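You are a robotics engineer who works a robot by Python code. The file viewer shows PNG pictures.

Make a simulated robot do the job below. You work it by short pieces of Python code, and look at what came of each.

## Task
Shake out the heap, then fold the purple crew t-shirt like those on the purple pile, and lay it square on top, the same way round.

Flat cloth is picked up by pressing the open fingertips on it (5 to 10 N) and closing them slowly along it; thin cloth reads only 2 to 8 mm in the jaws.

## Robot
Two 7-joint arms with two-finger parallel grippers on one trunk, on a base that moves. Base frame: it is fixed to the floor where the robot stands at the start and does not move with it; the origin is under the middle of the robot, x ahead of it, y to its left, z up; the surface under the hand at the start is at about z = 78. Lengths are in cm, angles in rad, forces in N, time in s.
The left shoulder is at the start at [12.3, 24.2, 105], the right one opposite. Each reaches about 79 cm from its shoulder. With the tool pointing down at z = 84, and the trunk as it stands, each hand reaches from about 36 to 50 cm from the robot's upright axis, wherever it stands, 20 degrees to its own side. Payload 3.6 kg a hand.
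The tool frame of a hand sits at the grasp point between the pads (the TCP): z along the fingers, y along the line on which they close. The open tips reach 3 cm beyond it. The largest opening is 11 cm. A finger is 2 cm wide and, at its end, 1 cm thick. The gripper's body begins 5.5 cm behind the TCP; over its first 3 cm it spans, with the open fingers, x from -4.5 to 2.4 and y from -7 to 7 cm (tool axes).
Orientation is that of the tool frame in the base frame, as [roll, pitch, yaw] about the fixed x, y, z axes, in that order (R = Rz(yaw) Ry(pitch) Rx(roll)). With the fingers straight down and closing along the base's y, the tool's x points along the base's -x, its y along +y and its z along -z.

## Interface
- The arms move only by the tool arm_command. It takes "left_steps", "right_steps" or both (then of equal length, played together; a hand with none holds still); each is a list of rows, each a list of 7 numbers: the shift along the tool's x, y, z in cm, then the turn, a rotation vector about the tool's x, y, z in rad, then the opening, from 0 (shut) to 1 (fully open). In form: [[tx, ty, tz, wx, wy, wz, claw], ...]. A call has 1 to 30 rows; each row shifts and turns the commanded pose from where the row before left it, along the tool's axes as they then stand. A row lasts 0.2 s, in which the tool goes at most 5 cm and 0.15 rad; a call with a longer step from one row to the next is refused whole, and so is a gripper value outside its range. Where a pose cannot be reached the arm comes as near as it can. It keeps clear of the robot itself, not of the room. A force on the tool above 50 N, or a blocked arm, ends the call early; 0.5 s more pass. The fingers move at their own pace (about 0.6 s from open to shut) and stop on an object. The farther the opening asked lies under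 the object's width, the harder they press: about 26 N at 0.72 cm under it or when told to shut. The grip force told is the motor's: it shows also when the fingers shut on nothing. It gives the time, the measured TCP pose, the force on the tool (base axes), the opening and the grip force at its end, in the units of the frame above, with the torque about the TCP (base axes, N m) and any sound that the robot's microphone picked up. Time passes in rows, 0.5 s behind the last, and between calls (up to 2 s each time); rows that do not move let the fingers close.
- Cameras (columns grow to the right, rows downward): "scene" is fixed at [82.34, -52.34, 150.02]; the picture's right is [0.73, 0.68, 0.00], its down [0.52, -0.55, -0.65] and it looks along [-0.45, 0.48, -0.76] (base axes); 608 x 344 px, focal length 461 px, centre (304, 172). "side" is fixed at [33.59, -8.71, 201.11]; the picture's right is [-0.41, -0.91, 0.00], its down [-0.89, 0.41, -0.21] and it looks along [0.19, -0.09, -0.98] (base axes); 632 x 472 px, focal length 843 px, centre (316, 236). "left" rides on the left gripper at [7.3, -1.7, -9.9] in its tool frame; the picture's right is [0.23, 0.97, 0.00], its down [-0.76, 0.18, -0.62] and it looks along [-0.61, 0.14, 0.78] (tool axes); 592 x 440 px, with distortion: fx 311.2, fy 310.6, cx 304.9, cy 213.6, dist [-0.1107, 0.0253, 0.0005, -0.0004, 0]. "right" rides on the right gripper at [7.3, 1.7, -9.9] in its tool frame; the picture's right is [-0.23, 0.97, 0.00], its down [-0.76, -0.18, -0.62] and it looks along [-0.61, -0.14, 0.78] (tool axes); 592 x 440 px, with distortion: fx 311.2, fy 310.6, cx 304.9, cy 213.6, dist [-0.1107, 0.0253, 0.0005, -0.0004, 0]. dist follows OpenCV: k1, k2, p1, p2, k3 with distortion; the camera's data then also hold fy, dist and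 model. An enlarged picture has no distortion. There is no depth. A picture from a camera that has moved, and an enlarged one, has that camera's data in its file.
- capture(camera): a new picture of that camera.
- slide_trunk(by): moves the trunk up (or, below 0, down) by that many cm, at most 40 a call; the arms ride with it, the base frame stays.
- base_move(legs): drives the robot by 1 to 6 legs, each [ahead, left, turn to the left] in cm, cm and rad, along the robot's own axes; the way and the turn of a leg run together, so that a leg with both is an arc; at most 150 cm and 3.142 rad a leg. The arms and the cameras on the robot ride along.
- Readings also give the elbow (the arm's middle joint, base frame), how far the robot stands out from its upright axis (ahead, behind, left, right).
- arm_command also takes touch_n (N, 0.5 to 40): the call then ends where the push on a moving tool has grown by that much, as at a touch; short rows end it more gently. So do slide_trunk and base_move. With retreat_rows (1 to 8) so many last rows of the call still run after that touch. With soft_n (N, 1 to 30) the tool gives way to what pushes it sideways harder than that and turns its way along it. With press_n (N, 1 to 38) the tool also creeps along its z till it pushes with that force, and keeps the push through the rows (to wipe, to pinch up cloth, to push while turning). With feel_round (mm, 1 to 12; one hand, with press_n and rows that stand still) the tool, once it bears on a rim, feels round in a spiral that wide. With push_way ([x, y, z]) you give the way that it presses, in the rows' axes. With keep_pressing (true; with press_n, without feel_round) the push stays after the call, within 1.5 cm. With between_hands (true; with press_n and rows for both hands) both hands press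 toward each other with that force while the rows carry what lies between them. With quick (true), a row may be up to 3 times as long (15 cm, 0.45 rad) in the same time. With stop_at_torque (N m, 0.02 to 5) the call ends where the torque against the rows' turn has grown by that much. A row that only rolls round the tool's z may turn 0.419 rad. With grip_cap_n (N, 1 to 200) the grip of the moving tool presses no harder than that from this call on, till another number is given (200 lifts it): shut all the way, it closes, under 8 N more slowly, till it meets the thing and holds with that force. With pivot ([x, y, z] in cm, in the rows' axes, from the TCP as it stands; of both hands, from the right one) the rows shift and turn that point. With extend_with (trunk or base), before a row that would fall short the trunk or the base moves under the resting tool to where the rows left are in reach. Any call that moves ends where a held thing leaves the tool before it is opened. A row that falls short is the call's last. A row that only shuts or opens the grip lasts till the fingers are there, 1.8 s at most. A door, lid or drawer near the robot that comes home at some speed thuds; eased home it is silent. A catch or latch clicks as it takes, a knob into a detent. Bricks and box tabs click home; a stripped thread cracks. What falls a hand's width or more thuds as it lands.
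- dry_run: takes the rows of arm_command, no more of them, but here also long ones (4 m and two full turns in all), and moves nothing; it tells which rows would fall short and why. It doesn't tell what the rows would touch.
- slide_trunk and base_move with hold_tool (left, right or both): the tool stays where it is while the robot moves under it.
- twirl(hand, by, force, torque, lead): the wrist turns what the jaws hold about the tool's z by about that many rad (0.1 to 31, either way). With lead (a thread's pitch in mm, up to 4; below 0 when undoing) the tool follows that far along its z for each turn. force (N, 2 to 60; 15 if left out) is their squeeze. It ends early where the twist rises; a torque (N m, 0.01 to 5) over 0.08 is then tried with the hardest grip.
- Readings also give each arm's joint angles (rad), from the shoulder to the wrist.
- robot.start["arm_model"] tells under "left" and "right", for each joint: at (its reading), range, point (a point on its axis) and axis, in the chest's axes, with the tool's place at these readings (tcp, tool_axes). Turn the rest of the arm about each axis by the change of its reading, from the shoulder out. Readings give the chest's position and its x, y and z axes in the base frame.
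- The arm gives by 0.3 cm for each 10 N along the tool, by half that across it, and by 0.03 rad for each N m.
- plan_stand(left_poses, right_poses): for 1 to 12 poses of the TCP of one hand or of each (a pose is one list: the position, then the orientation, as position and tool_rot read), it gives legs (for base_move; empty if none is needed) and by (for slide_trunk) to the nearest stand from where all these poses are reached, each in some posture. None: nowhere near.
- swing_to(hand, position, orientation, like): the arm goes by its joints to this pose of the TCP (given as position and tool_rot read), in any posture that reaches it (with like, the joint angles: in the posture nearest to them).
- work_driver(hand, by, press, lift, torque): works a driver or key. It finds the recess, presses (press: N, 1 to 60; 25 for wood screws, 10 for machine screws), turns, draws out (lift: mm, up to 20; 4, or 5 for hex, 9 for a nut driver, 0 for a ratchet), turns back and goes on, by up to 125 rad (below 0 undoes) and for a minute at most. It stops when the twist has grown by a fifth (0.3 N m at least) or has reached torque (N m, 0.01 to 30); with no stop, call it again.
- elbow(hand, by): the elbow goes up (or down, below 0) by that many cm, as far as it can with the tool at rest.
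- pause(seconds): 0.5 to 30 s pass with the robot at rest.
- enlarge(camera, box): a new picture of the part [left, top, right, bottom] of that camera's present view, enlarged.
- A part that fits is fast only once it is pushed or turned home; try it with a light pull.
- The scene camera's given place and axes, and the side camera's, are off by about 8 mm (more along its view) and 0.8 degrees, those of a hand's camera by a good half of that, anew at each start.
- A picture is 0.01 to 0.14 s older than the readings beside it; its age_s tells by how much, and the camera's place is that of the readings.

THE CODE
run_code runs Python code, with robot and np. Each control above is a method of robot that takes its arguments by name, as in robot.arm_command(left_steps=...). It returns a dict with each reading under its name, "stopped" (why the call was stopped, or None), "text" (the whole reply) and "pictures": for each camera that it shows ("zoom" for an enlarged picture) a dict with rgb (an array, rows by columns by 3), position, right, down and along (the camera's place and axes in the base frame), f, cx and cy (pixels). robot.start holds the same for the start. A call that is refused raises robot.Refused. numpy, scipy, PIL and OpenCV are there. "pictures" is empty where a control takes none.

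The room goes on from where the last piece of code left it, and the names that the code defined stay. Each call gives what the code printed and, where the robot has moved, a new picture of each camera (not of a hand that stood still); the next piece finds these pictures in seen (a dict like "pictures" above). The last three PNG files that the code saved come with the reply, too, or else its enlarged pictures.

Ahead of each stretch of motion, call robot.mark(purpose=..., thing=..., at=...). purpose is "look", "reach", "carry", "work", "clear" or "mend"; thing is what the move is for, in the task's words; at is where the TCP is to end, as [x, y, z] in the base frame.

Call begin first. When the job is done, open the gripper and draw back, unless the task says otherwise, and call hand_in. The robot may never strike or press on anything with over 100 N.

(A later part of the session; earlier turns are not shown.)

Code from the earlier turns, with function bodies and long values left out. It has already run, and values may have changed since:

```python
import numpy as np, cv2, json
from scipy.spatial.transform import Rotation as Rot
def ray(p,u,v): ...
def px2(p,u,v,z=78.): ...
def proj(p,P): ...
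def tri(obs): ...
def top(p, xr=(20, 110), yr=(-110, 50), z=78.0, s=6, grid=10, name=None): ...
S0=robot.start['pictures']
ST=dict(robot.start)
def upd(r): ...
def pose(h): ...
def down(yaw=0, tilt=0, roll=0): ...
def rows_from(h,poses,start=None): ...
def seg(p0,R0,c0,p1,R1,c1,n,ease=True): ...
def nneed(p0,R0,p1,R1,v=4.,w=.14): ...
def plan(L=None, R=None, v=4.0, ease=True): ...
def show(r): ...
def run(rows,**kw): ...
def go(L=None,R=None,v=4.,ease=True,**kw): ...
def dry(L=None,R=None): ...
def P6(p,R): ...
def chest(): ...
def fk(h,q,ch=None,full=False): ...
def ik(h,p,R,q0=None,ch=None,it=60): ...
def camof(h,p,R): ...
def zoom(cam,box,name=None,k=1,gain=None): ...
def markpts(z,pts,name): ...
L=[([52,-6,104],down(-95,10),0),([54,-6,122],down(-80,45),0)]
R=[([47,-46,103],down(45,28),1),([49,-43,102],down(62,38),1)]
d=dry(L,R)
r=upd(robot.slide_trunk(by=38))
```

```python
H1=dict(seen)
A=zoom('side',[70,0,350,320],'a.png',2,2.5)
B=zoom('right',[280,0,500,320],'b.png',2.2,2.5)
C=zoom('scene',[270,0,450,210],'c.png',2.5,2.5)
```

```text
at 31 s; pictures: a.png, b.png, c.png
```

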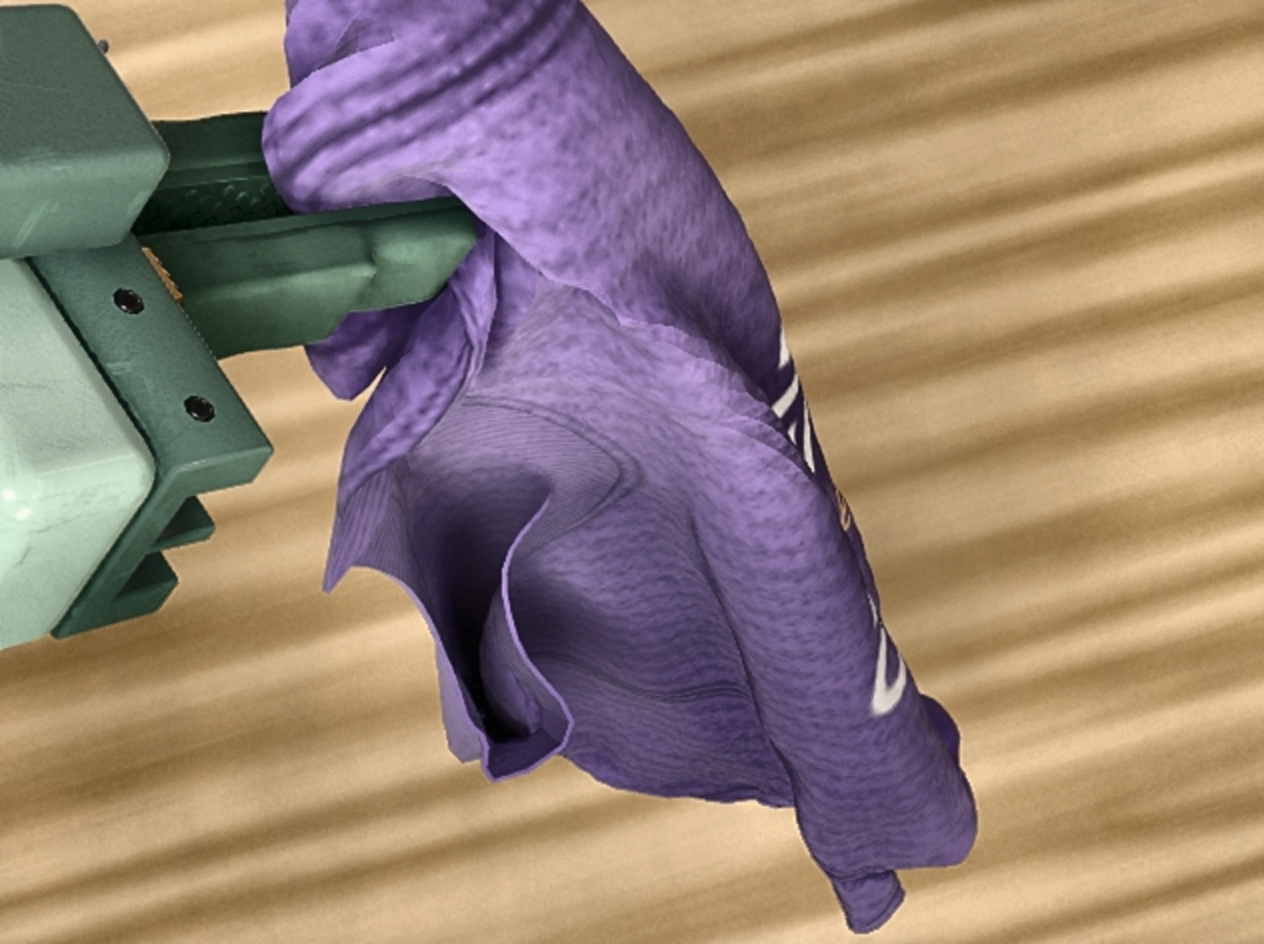

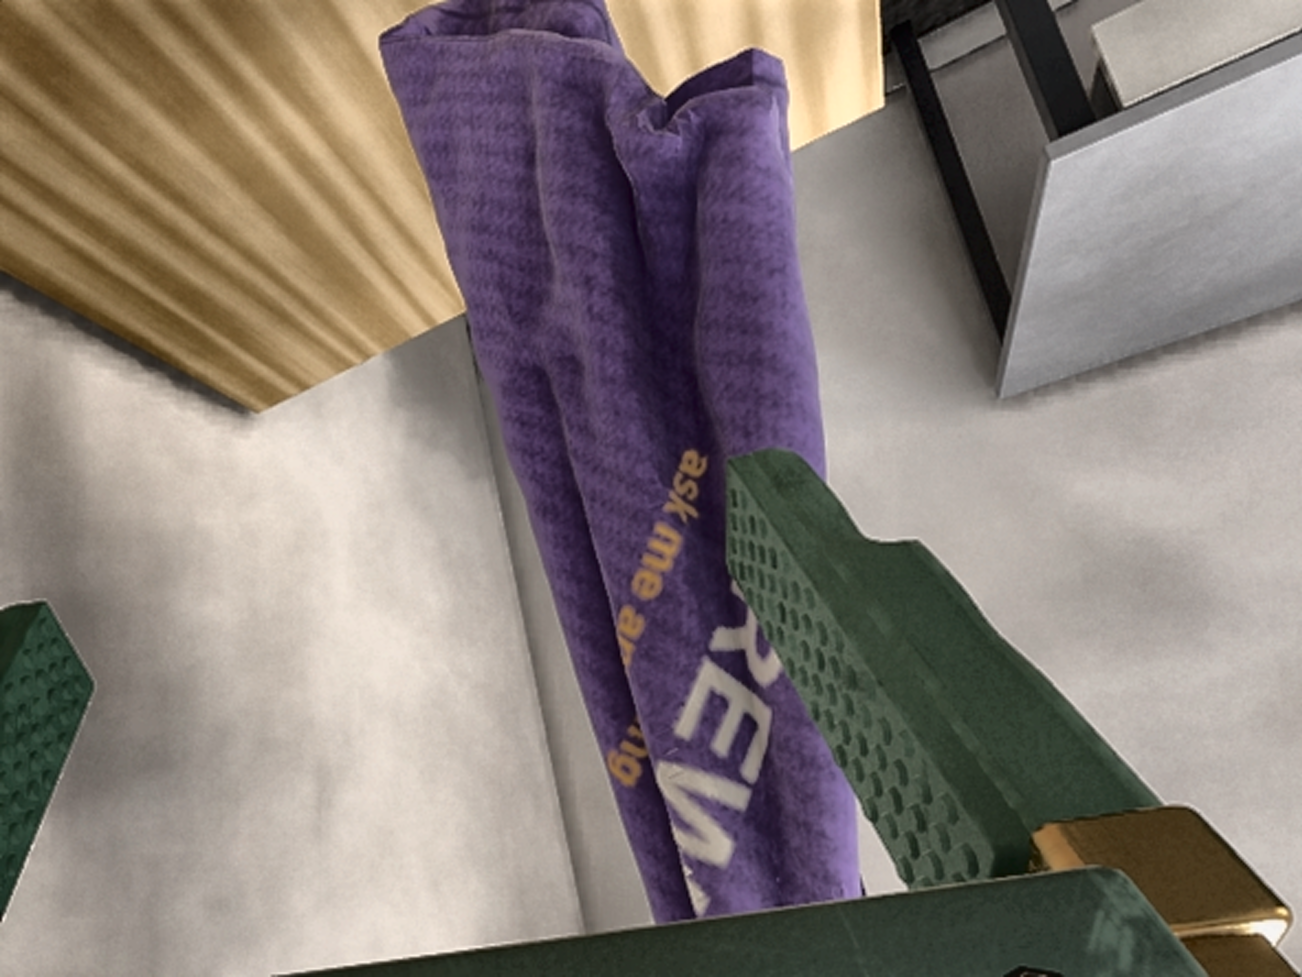

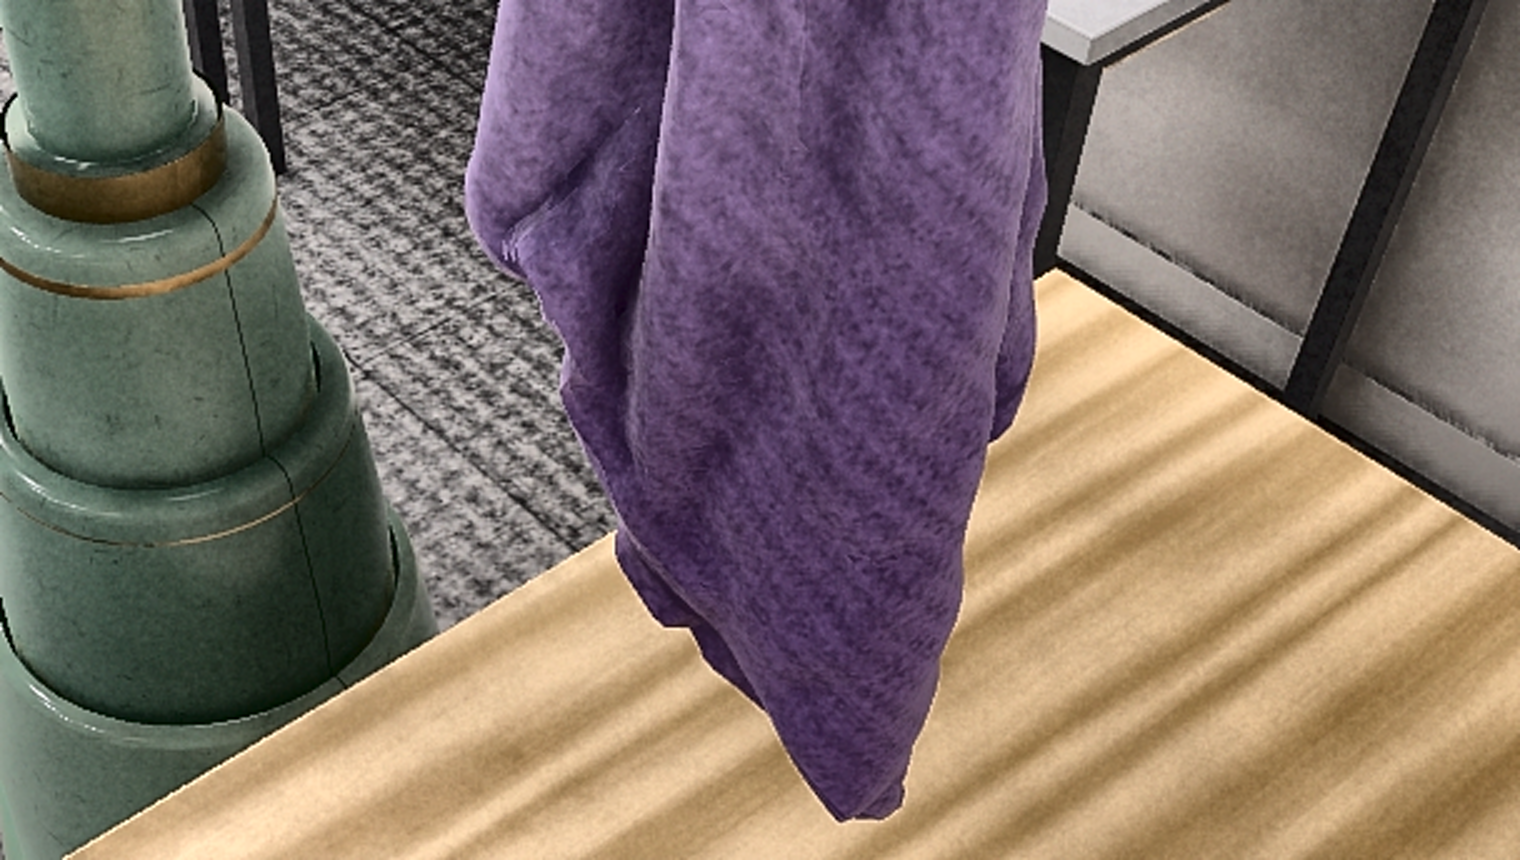

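```python
for nm,uv,zs in[('tips',(465,225),[158]),('neck1',(325,588),[150,146,142]),('neck2',(490,780),[138,134,130]),('seam at ridge',(565,700),[126,122,118]),('seam inner',(745,695),[122,118,114]),('edge',(680,800),[115,110,105]),('low',(865,930),[105,100,95])]:
    print(nm,[np.round(px2(A,*uv,z),1).tolist() for z in zs])
print(tri([(A,865,930),(B,752,48)]),tri([(A,885,712),(B,735,560)]))
print(tri([(C,690,628),(B,752,48)]),tri([(C,470,200),(A,965,850)]))
for z in(82,86,90,94):print(px2(C,848,820,z))
for yaw in(30,45,60,75):
    for tilt in(45,60,75,90):
        q,e1,e2=ik('right',[45,-12,120],down(yaw,tilt)); print(yaw,tilt,np.round(q,2),round(e1,1),round(e2,2))
```

```text
tips [[53.6, -8.3, 158.0]]
neck1 [[50.9, -2.5, 150.0], [52.3, -2.0, 146.0], [53.6, -1.5, 142.0]]
neck2 [[48.5, -3.0, 138.0], [49.4, -2.6, 134.0], [50.4, -2.2, 130.0]]
seam at ridge [[52.7, -4.9, 126.0], [53.7, -4.7, 122.0], [54.7, -4.5, 118.0]]
seam inner [[51.4, -10.1, 122.0], [52.3, -10.2, 118.0], [53.2, -10.3, 114.0]]
edge [[50.5, -6.7, 115.0], [51.5, -6.6, 110.0], [52.5, -6.4, 105.0]]
low [[44.8, -10.9, 105.0], [45.4, -11.1, 100.0], [46.0, -11.2, 95.0]]
(array([ 44.82779645, -10.90735391, 106.2647467 ]), [np.float64(0.18176482430252885), np.float64(0.18176482430252605)]) (array([ 49.05812992, -13.73973605, 131.69767316]), [np.float64(1.9270469473019989), np.float64(1.9270469473020242)])
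(array([47.56991576, -4.00497211, 93.98044094]), [np.float64(4.975375785142053), np.float64(4.9753757851420595)]) (array([ 44.82644558, -15.1461084 , 114.00226016]), [np.float64(0.05137168601772886), np.float64(0.05137168601773867)])
[57.47175431 -4.85291894 82.        ]
[58.93416217 -7.64545531 86.        ]
[ 60.39657003 -10.43799169  90.        ]
[ 61.8589779  -13.23052806  94.        ]
30 45 [ 1.09  0.85 -1.36  2.19  0.97 -1.27  1.26] 0.0 0.0
30 60 [ 0.8   0.88 -1.19  2.23  0.53 -1.06  1.25] 0.0 0.0
30 75 [ 0.4   0.8  -0.89  2.2   0.1  -0.78  1.14] 0.0 0.0
30 90 [-0.    0.47 -0.45  2.1   0.14 -0.33  0.44] 0.0 0.0
45 45 [ 1.1   0.91 -1.34  2.12  1.15 -1.02  0.79] 0.0 0.0
45 60 [ 0.84  0.96 -1.19  2.15  0.79 -0.71  0.76] 0.0 0.0
45 75 [ 0.44  0.88 -0.85  2.11  0.57 -0.43  0.55] 0.0 0.0
45 90 [ 0.76  0.97 -1.39  2.    1.68  0.45 -0.93] 0.0 0.0
60 45 [ 1.11  0.92 -1.32  2.01  1.49 -0.91  0.25] 0.0 0.0
60 60 [ 0.97  0.99 -1.29  2.02  1.41 -0.52  0.01] 0.0 0.0
60 75 [ 0.79  1.   -1.21  1.96  1.89 -0.2  -0.75] 0.0 0.0
60 90 [ 0.37  0.83 -0.77  1.86  2.6  -0.38 -1.58] 0.0 0.0
75 45 [ 1.1   0.89 -1.26  1.88  1.87 -1.01 -0.22] 0.0 0.0
75 60 [ 0.94  0.94 -1.19  1.85  2.06 -0.75 -0.63] 0.0 0.0
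75 75 [ 0.75  0.92 -1.05  1.78  2.45 -0.67 -1.14] 0.0 0.0
75 90 [ 0.56  0.82 -0.89  1.67  2.83 -0.78 -1.53] 0.0 0.0
at 31 s; pictures: none, as the robot has not moved
```

```python
L=[([54,-4,158],down(-30,45),0),([54,-2,156],down(25,45),0)]
R=[([44,-36,134],down(55,45),1),([40,-24,129],down(48,52),.9)]
d=dry(L,R)
print(ik('left',*L[1][:2]),ik('right',*R[1][:2]))
if 'every row' in d['text']:
    robot.mark(purpose='reach',thing='other shoulder of the t-shirt',at=[40,-24,129])
    r=go(L,R)
```

```text
every row is in reach
(array([ 2.05756011, -0.18597539, -1.33867057,  0.87788113,  1.92864802,
       -2.38601269,  2.21550278]), np.float64(0.02920101687884221), np.float64(0.00027607768575882874)) (array([ 1.1414907 ,  1.45057221, -1.20563163,  2.31001131,  1.65675655,
       -0.74520568,  0.21477988]), np.float64(0.010202555417968162), np.float64(0.00033111052009477353))
t=35.1 stop=None
 left p=[54.03, -2.03, 156.05] rot=[-3.14, 0.787, -2.707] F=[-0.2, 0.2, -1.8] w=0.68 g=16.8 q=[2.073, -0.185, -1.368, 0.874, 1.943, -2.358, 2.203]
 right p=[40.07, -23.91, 129.11] rot=[3.134, 0.906, -2.313] F=[0.0, -0.1, 0.0] w=9.8 g=0.0 q=[1.119, 1.447, -1.176, 2.311, 1.66, -0.757, 0.227]
 base [0.11, 0.16, -0.001] chest [0.62, -0.01, 143.44] trunk [-54.9, 21.4]
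 left joints allow a turn about the tool's z of: [5.236, -0.873]
 right joints allow a turn about the tool's z of: [2.793, -3.142]
at 35 s; pictures: scene, right, left, side
```

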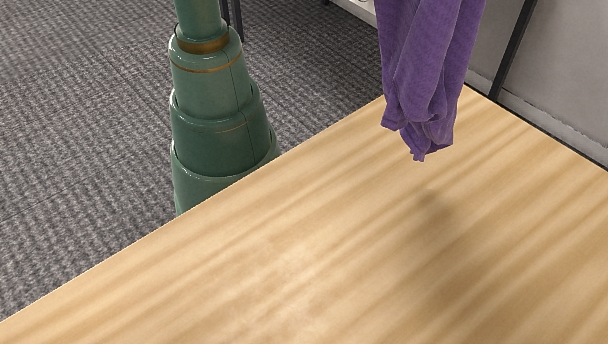

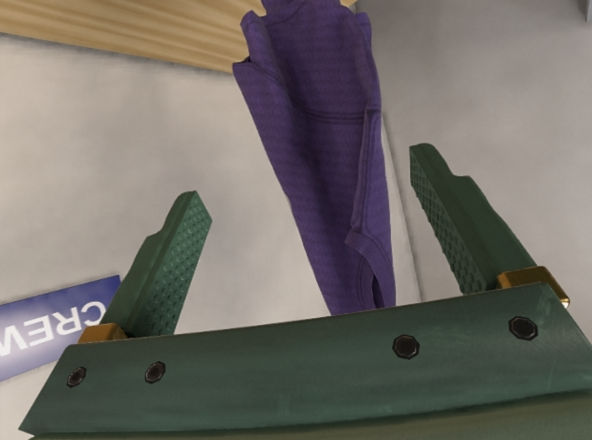

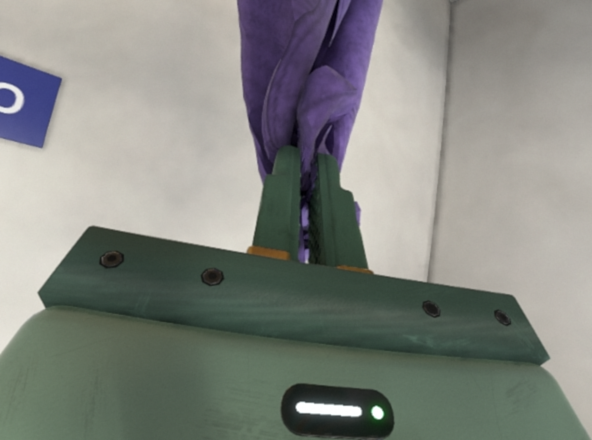

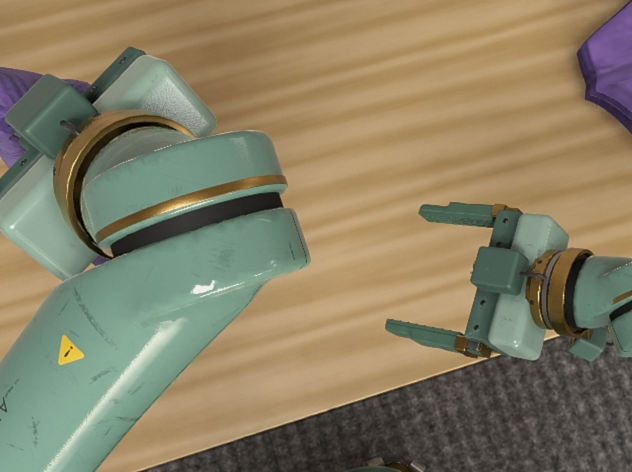

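```python
B=zoom('right',[220,0,440,320],'b.png',2.2,2.5)
C=zoom('scene',[360,0,500,170],'c.png',2.2,2.5)
B2=zoom('right',[320,70,430,190],'a.png',1.8,2.5)
print(robot.capture(camera='right')['text'][:50])
```

```text
taken
at 37 s; pictures: b.png, c.png, a.png
```

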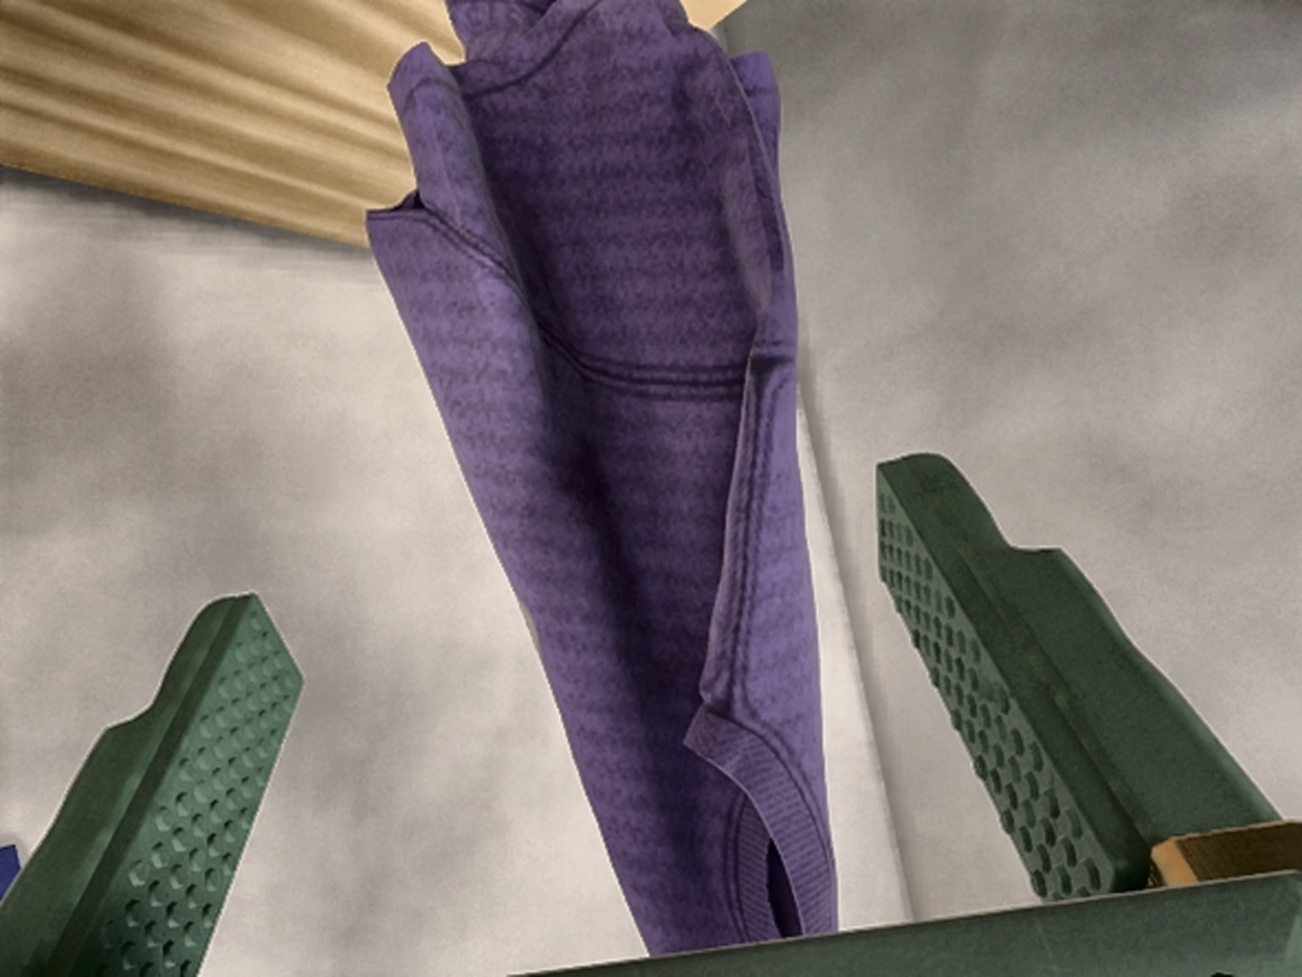

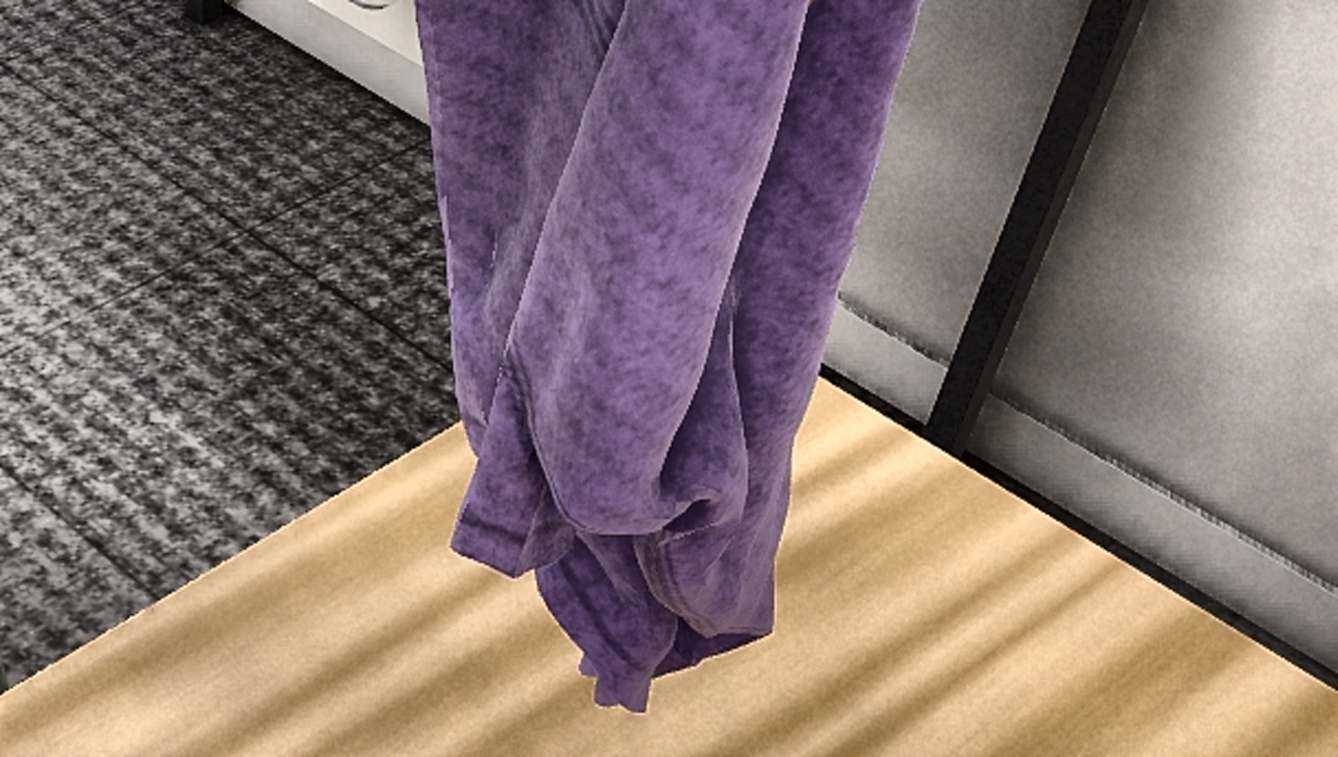

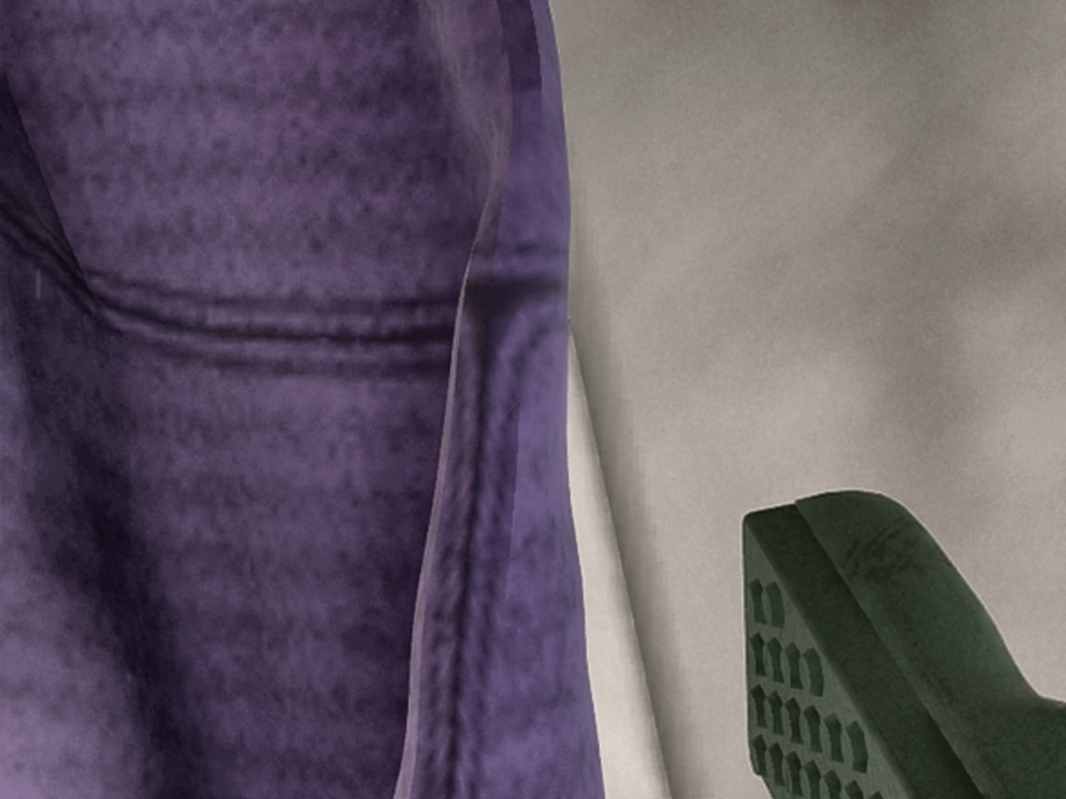

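```python
o,d=ray(B,760,355);print(o,d)
for s in(30,33,36,39,42):
    P=o+s*d;print(s,np.round(P,1),np.round(proj(C,P)))
o2,d2=ray(B,688,742)
for s in(28,30,33,36):print(np.round(o2+s*d2,1))
print(tri([(B,368,212),(C,590,535)]),tri([(B,420,42),(C,452,548)]))
```

```text
[ 30.5  -31.86 129.47] [ 0.5534395   0.78377631 -0.28177902]
30 [ 47.1  -8.3 121. ] [261. -62.]
33 [ 48.8  -6.  120.2] [355. -44.]
36 [ 50.4  -3.6 119.3] [446. -27.]
39 [ 52.1  -1.3 118.5] [534. -10.]
42 [ 53.7   1.1 117.6] [619.   6.]
[ 49.8 -11.8 132.5]
[ 51.2 -10.4 132.7]
[ 53.3  -8.3 133. ]
[ 55.4  -6.1 133.3]
(array([ 62.70179654, -11.39056913, 109.31439318]), [np.float64(0.42315874909269874), np.float64(0.42315874909269185)]) (array([ 57.81516179, -10.67920448, 105.09275215]), [np.float64(0.5086800053348295), np.float64(0.5086800053348467)])
at 37 s; pictures: none, as the robot has not moved
```

```python
J=np.array([49.9,-4.6,119.8]);RG=down(55,68);zt=RG.apply([0,0,1])
pre=J-9.5*zt
R=[(pre,RG,.55)]
d=dry(R=R)
if 'every row' in d['text']:
    robot.mark(purpose='reach',thing='other shoulder of the t-shirt',at=list(map(float,J)))
    r=go(R=R)
    B3=zoom('right',[180,0,480,260],'a.png',2,2.5)
```

```text
every row is in reach
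t=38.9 stop=None
 left p=[54.0, -2.08, 156.05] rot=[3.141, 0.787, -2.707] F=[-0.3, 0.2, -1.8] w=0.68 g=16.3 q=[2.073, -0.185, -1.368, 0.874, 1.943, -2.358, 2.203]
 right p=[44.86, -11.81, 123.32] rot=[-3.142, 1.192, -2.181] F=[0.0, -0.6, -0.3] w=5.99 g=0.1 q=[0.89, 1.025, -1.197, 2.108, 1.091, -0.414, 0.284]
 base [0.11, 0.16, -0.001] chest [0.59, -0.04, 143.44] trunk [-54.9, 21.4]
 right joints allow a turn about the tool's z of: [2.967, -5.76]
at 39 s; pictures: scene, right, side, a.png
```

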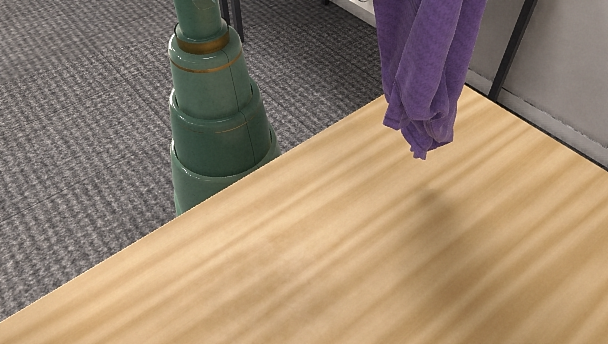

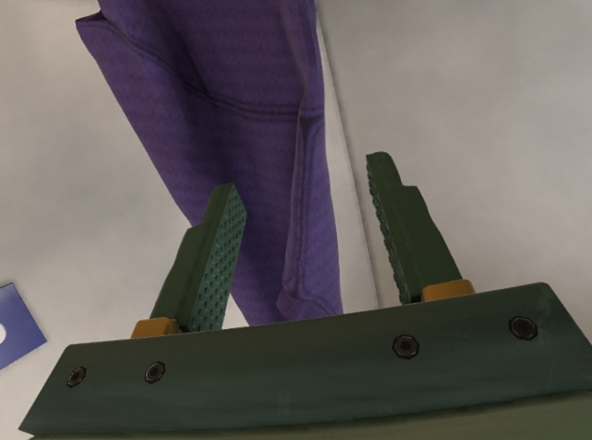

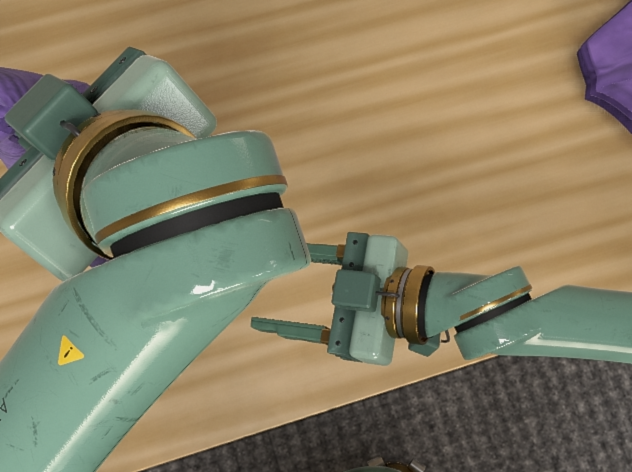

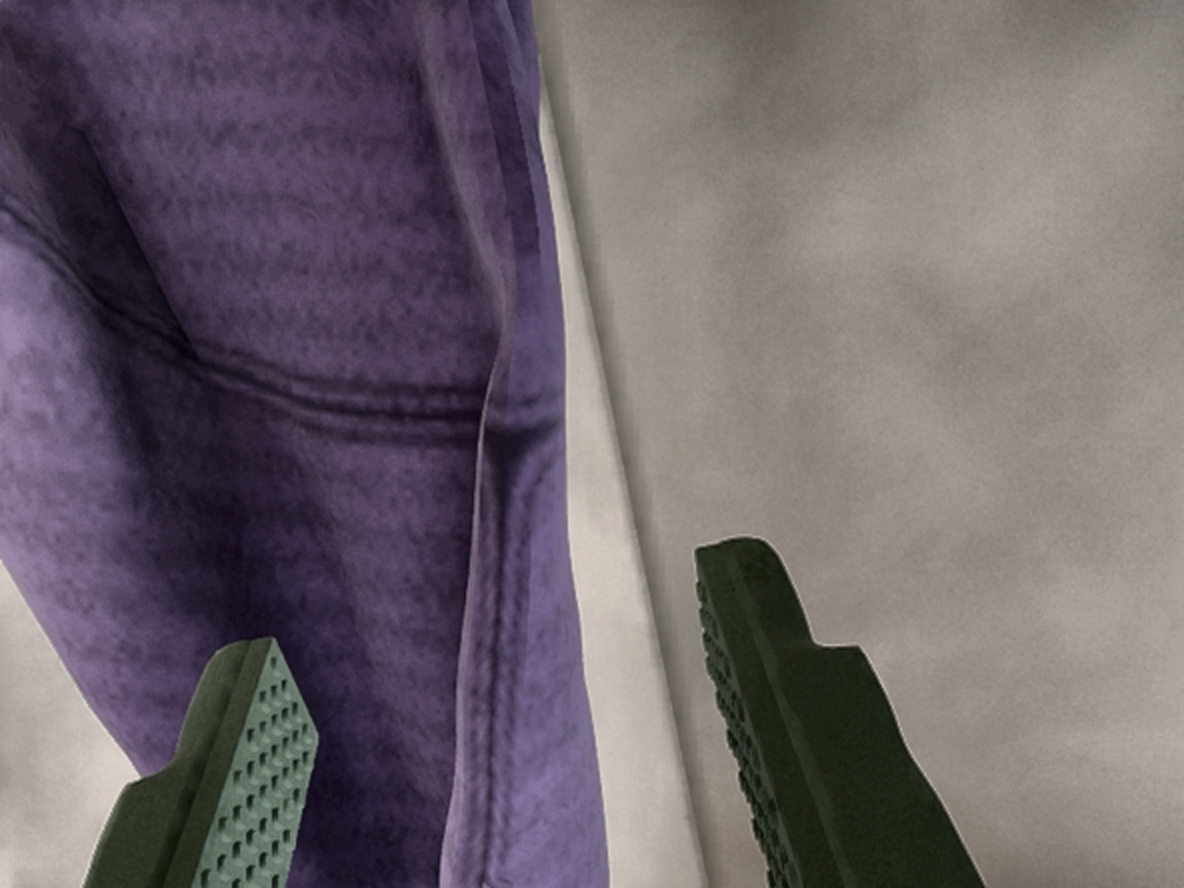

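```python
B4=zoom('right',[230,200,380,330],'a.png',1.5,3)
print('J',tri([(B,762,360),(B3,508,440)]))
print('neck',tri([(B,688,742),(seen['right'],276,303)]))
print('armpit',tri([(B,368,212),(seen['right'],76,21)]))
print('seam mid',tri([(B,583,366),(B3,200,360)]))
o,d=ray(B3,508,440)
for s in(17,19,21,23,25):print(s,o+s*d)
```

```text
J (array([ 49.29717596,  -5.15925821, 120.07335243]), [np.float64(0.011100639846196463), np.float64(0.011100639846214181)])
neck (array([ 54.21178608,  -7.38697308, 133.10589344]), [np.float64(0.05082699446766986), np.float64(0.050826994467660376)])
armpit (array([ 61.76856097, -12.23823434, 109.6575941 ]), [np.float64(0.06179458329489799), np.float64(0.061794583294887025)])
seam mid (array([ 58.84332852,  -4.75844416, 116.56926861]), [np.float64(0.07915739893108212), np.float64(0.07915739893106596)])
17 [ 47.41537498  -7.42442679 120.09302945]
19 [ 48.68777204  -5.88141817 120.08162115]
21 [ 49.9601691   -4.33840956 120.07021285]
23 [ 51.23256615  -2.79540095 120.05880455]
25 [ 52.50496321  -1.25239233 120.04739625]
at 39 s; pictures: a.png
```

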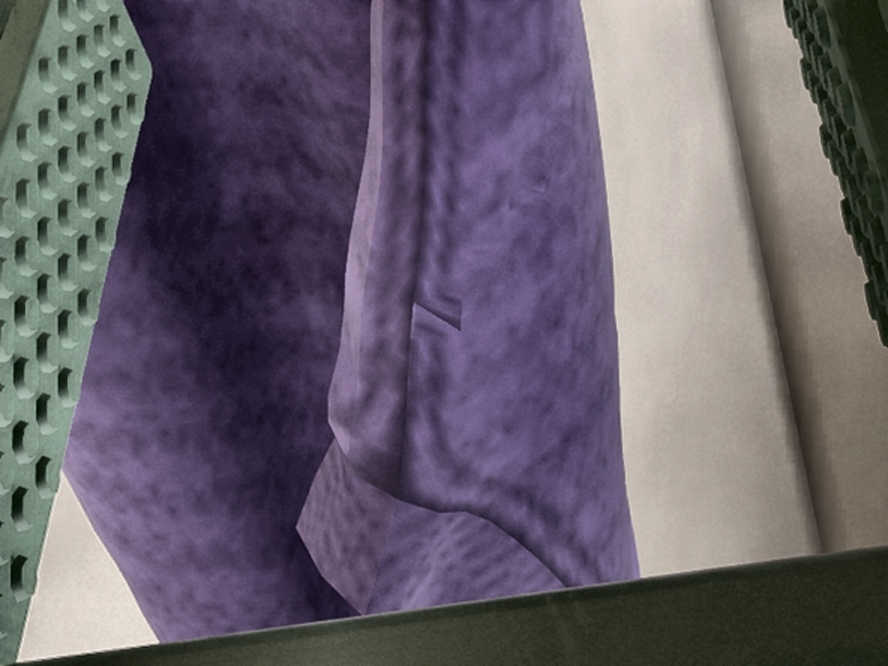

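```python
J=np.array([49.3,-5.1,120.4])
r=go(R=[(J,RG,.5,5),(None,None,0,1)])
```

```text
t=41.1 stop=None
 left p=[54.04, -2.06, 156.03] rot=[3.141, 0.787, -2.707] F=[0.0, 0.2, -1.7] w=0.68 g=16.1 q=[2.073, -0.185, -1.368, 0.876, 1.943, -2.358, 2.203]
 right p=[49.32, -5.16, 120.39] rot=[-3.132, 1.181, -2.176] F=[0.0, -0.2, -0.2] w=0.24 g=25.9 q=[0.887, 0.735, -1.196, 1.883, 0.99, -0.496, 0.33]
 base [0.11, 0.16, -0.001] chest [0.63, -0.04, 143.44] trunk [-54.9, 21.4]
 right joints allow a turn about the tool's z of: [3.142, -5.934]
at 41 s; pictures: scene, right, side
```

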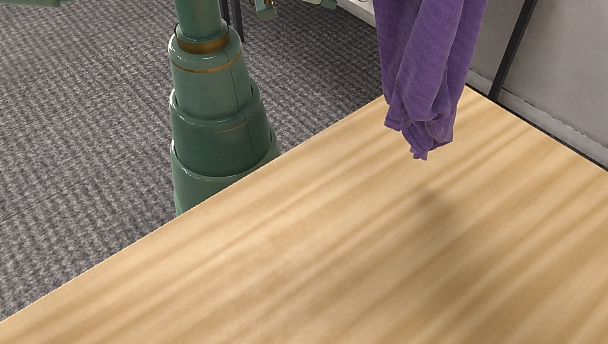

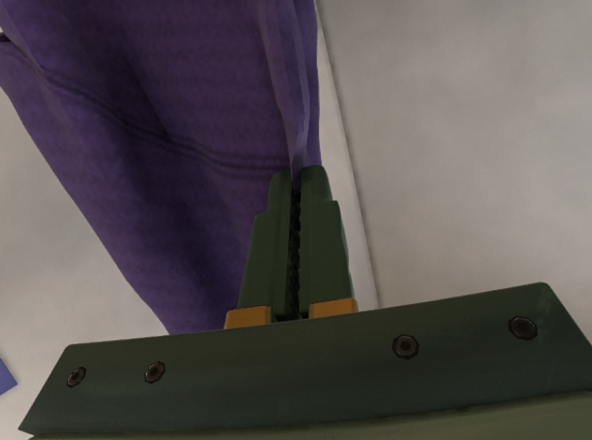

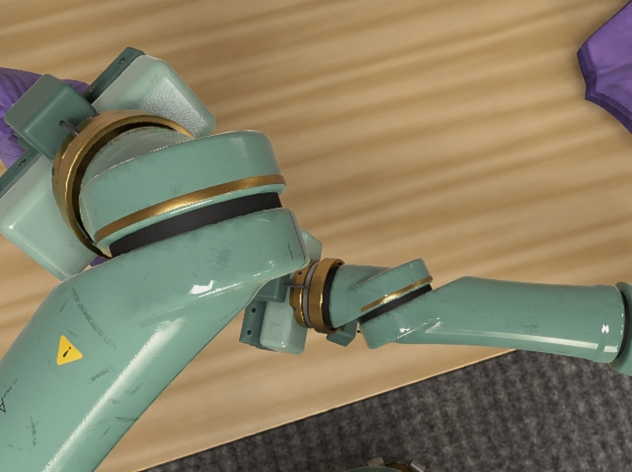

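```python
def tip(h,k=2.): 
    p,R=pose(h); return p+k*R.apply([0,0,1])
def tcp(t,R,k=2.): return np.array(t,float)-k*R.apply([0,0,1])
print(tip('left'),tip('right'),np.linalg.norm(tip('left')-tip('right')))
RL=down(10,48);RR=down(48,38)
tl=np.array([63,19,152.]);tr=np.array([38.5,-7,152.])
RRm=down(52,55)
L=[(tcp([60,9,154],down(18,46)),down(18,46),0),(tcp(tl,RL),RL,0)]
R=[(tcp([43,-10,132],RRm),RRm,0),(tcp(tr,RR),RR,0)]
print(np.linalg.norm(np.array([60,9,154])-[43,-10,132]),np.linalg.norm(tl-tr))
d=dry(L,R)
if 'every row' in d['text']:
    robot.mark(purpose='work',thing='shake out the t-shirt',at=list(map(float,tr)))
    r=go(L,R,ease=False)
```

```text
[ 55.32430439  -1.46253012 154.61805384] [ 50.38823341  -3.64959262 119.63003491] 35.40211162629136
33.67491648096547 35.7246413557925
every row is in reach
t=44.4 stop=None
 left p=[61.49, 18.81, 153.32] rot=[-3.14, 0.836, -2.967] F=[-1.9, -1.5, -1.5] w=0.68 g=17.1 q=[1.798, 0.429, -1.145, 1.325, 1.585, -2.023, 1.566]
 right p=[37.58, -7.81, 153.6] rot=[-3.138, 0.666, -2.302] F=[1.4, 1.2, -0.9] w=0.24 g=26.4 q=[2.021, 0.695, -1.196, 1.991, 2.328, -1.73, 1.133]
 base [0.11, 0.16, -0.001] chest [0.56, 0.07, 143.64] trunk [-54.9, 21.4]
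 left joints allow a turn about the tool's z of: [4.538, -1.396]
 right joints allow a turn about the tool's z of: [2.618, -4.887]
at 45 s; pictures: scene, right, left, side
```

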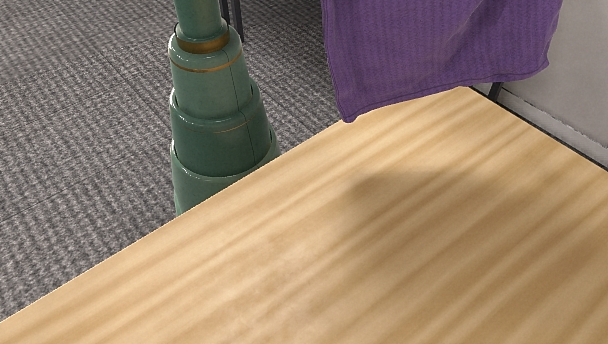

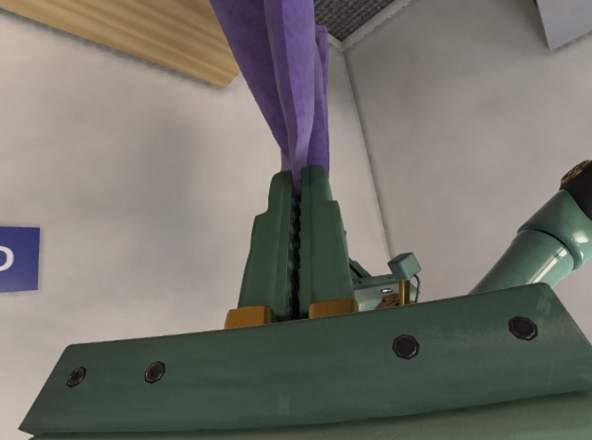

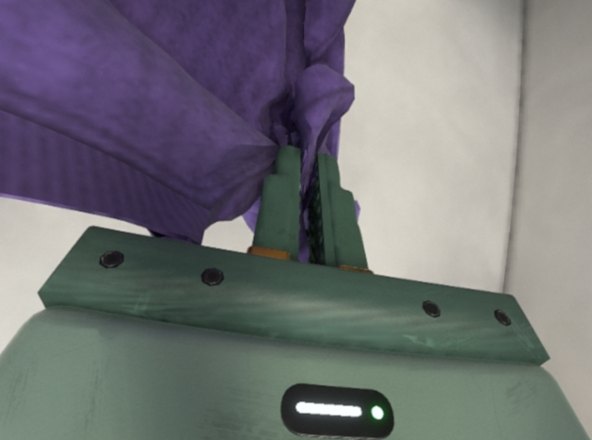

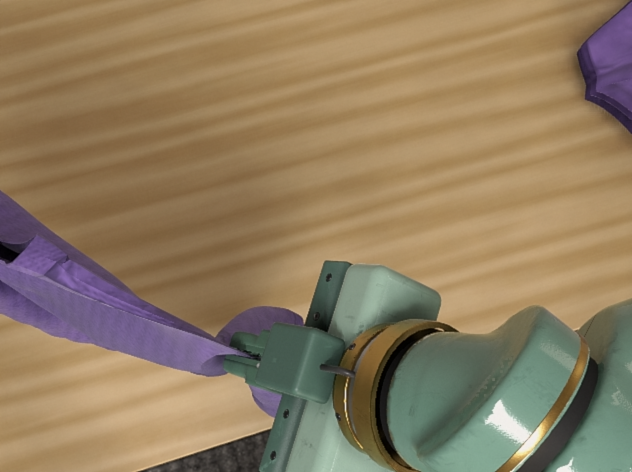

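```python
pl,Rl=pose('left');pr,Rr=pose('right')
a=(pl-pr);a[2]=0;a/=np.linalg.norm(a);nrm=np.array([a[1],-a[0],0])
offs=[(0,0),(5,6),(5,6),(-3,-3),(-3,-3),(5,6),(5,6),(-3,-3),(-3,-3),(0,0),(0,0)]
PL=[(pl-.4*a+nrm*n+[0,0,z],Rl,0) for n,z in offs];PR=[(pr+.4*a+nrm*n+[0,0,z],Rr,0) for n,z in offs]
rows=dict(left_steps=rows_from('left',PL),right_steps=rows_from('right',PR))
d=robot.dry_run(**rows);print(d['text'])
if 'every row' in d['text']:
    robot.mark(purpose='work',thing='shake out the t-shirt',at=list(map(float,pr)))
    r=run(rows,quick=True)
```

```text
every row is in reach
t=52.2 stop=None
 left p=[61.24, 18.46, 153.3] rot=[-3.135, 0.834, -2.962] F=[-1.1, -0.9, -1.3] w=0.68 g=16.7 q=[1.787, 0.421, -1.121, 1.333, 1.585, -2.051, 1.585]
 right p=[37.87, -7.66, 153.52] rot=[3.142, 0.661, -2.3] F=[0.9, 0.5, -0.8] w=0.24 g=26.1 q=[2.028, 0.688, -1.208, 1.974, 2.334, -1.721, 1.117]
 base [0.11, 0.16, -0.001] chest [0.61, 0.04, 143.52] trunk [-54.9, 21.4]
 left joints allow a turn about the tool's z of: [4.538, -1.396]
 right joints allow a turn about the tool's z of: [2.618, -4.887]
at 53 s; pictures: scene, left, side
```

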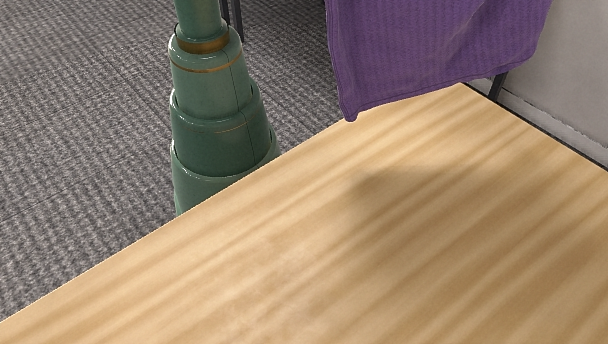

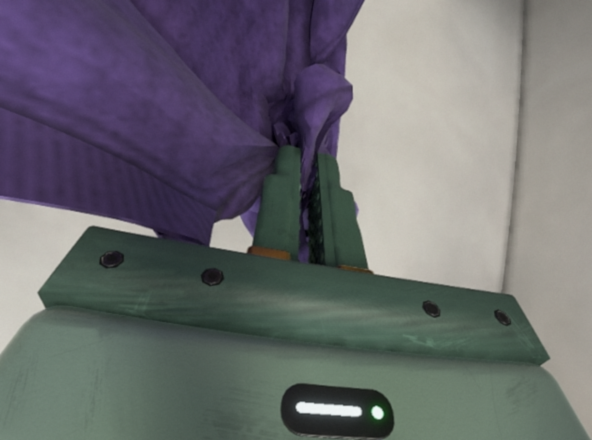

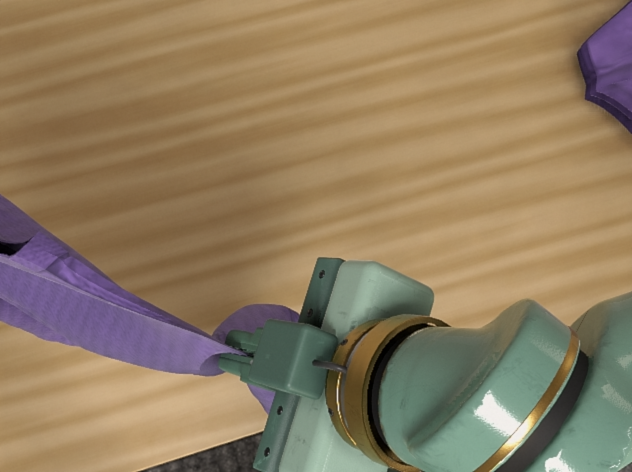

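```python
C=zoom('scene',[310,0,570,140],'c.png',2,2)
tl,tr=tip('left'),tip('right')
def onplane(p,u,v,P0,n):
    o,d=ray(p,u,v);return o+d*((P0-o)@n)/(d@n)
sc=robot.capture(camera='scene')['pictures']['scene']
for uv in[(347,122),(450,86),(535,55),(328,10)]:
    X=onplane(sc,*uv,tr,nrm);print(uv,np.round(X,1),round((X-tr)@a,1))
print(tl,tr)
# table frame
TH=np.arctan(0.122);EU=np.array([np.cos(TH),-np.sin(TH),0]);EV=np.array([np.sin(TH),np.cos(TH),0]);O=np.array([34.4,0,0])
def W(u,v,z): return O+u*EU+v*EV+np.array([0,0,z])
def UV(P): P=np.array(P,float)-O; return np.array([P@EU,P@EV,P[2]])
print(UV(px2(S0['scene'],440,14,74)),UV(px2(S0['scene'],440,14,90)),UV(px2(S0['scene'],433,66,78)))
print(UV(tri([(S0['scene'],440,12),(H1['right'],512,124)])[0]),tri([(S0['scene'],440,12),(H1['right'],512,124)]))
```

```text
(347, 122) [44.6 -0.2 90.2] 8.9
(450, 86) [56.7 13.3 97.5] 26.9
(535, 55) [ 65.7  23.3 103.3] 40.4
(328, 10) [ 41.6  -3.5 113.5] 4.3
[ 62.69974989  18.71161499 151.95619192] [ 38.68866986  -6.74495628 151.94124269]
[-18.61060038  69.31664295  74.        ] [-3.3438289  45.01445099 90.        ] [ 0.14364168 42.11263615 78.        ]
[  3.34778252  30.29813563 106.68417468] (array([ 41.39231049,  29.66971965, 106.68417468]), [np.float64(6.729193782060018), np.float64(6.729193782060012)])
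at 57 s; pictures: c.png
```

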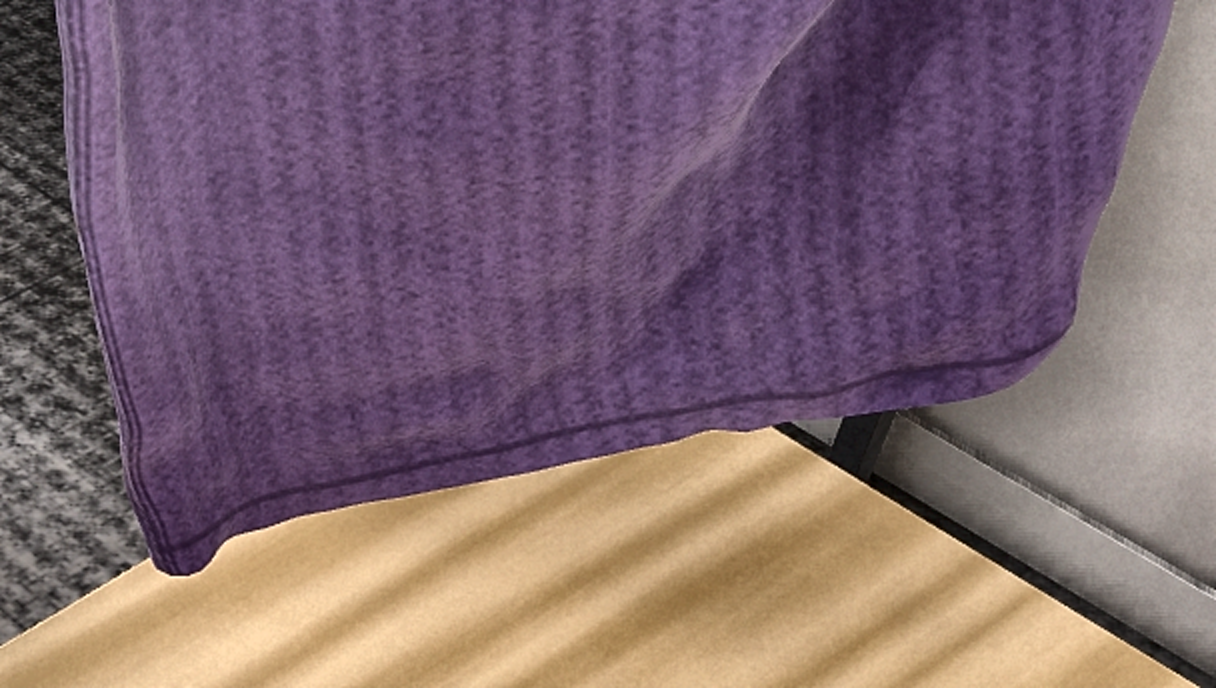

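```python
THD=np.degrees(TH)
def chest_at(u,v,hd,z):
    # hd: heading relative to table normal, deg
    s=np.clip((143.4-z)/(143.4-105.6),0,1.5); Rz=Rot.from_euler('z',hd-THD,degrees=True)
    return W(u,v,z)+Rz.apply([.5+9.85*s,0,0]),(Rz*Rot.from_euler('y',.9+15.9*s,degrees=True)).as_matrix()
def dT(yaw,tilt=0,roll=0): return down(yaw-THD,tilt,roll)
def segd(a,b,c,d):
    A=np.linspace(a,b,12);B=np.linspace(c,d,12);return np.linalg.norm(A[:,None]-B[None],axis=2).min()
def test(seq):
    q={h:np.array(ST[h+'_joint angles']) for h in('left','right')}
    for st,l,r in seq:
        ch=chest_at(*st);o={};s=''
        for h,(t,R) in(('left',l),('right',r)):
            q[h],e1,e2=ik(h,tcp(t,R),R,q[h],ch,150);P,RR,pts,ax=fk(h,q[h],ch,True);o[h]=[pts[3],pts[5],P]
            s+=' | %s %s e=%.1f %.2f'%(h[0],np.round(q[h],1),e1,e2)
        dd=min(segd(o['left'][i],o['left'][i+1],o['right'][j],o['right'][j+1]) for i in(0,1) for j in(0,1))
        print(st,s,'gap %.0f'%dd)
uc=27;hw=17.5
def pair(v,z,yl,tl_,yr,tr_): return (W(uc+hw,v,z),dT(yl,tl_)),(W(uc-hw,v,z),dT(yr,tr_))
test([((-26,16,-28,143),*pair(14,143,-20,65,10,35)),((-26,16,-28,143),*pair(2,130,-22,65,10,30)),((-26,16,-28,143),*pair(-8,119,-25,65,10,25)),
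      ((-22,-6,-28,143),*pair(-8,119,-25,65,10,25)),((-22,-6,-28,108),*pair(-8,119,-25,65,10,25)),((-22,-6,-28,108),*pair(-26,100,-30,55,10,15)),((-22,-6,-28,108),*pair(-45,83,-35,45,10,5))])
```

```text
(-26, 16, -28, 143)  | l [ 1.4  0.9 -1.1  1.7  1.1 -1.5  1.4] e=0.0 0.00 | r [ 2.2 -0.  -1.5  1.8  2.  -1.6  1.7] e=0.0 0.00 gap 21
(-26, 16, -28, 143)  | l [ 1.3  0.6 -1.2  1.5  0.7 -1.3  1.5] e=0.0 0.00 | r [ 1.8  0.3 -1.6  2.1  1.7 -1.5  1.6] e=0.0 0.00 gap 21
(-26, 16, -28, 143)  | l [ 1.2  0.2 -1.3  1.   0.4 -1.   1.5] e=0.0 0.00 | r [ 1.6  0.6 -1.7  2.   1.5 -1.4  1.3] e=0.0 0.00 gap 22
(-22, -6, -28, 143)  | l [ 1.   1.  -1.3  1.8  0.4 -1.1  1.6] e=0.0 0.00 | r [ 1.6 -0.1 -1.8  2.   1.6 -1.6  2. ] e=0.0 0.00 gap 22
(-22, -6, -28, 108)  | l [ 1.9  1.  -0.8  2.1  1.6 -2.   1.5] e=0.0 0.00 | r [ 2.6 -0.1 -1.1  1.6  2.7 -2.1  2. ] e=0.0 0.00 gap 22
(-22, -6, -28, 108)  | l [ 1.6  0.6 -1.1  1.8  1.1 -1.8  1.6] e=0.0 0.00 | r [ 2.   0.4 -1.3  2.3  2.4 -2.   1.9] e=0.0 0.00 gap 24
(-22, -6, -28, 108)  | l [ 1.5 -0.1 -1.3  0.8  0.9 -1.2  1.2] e=0.0 0.00 | r [ 1.4  0.9 -1.2  2.2  2.  -2.1  1.2] e=0.0 0.00 gap 26
at 57 s; pictures: none, as the robot has not moved
```

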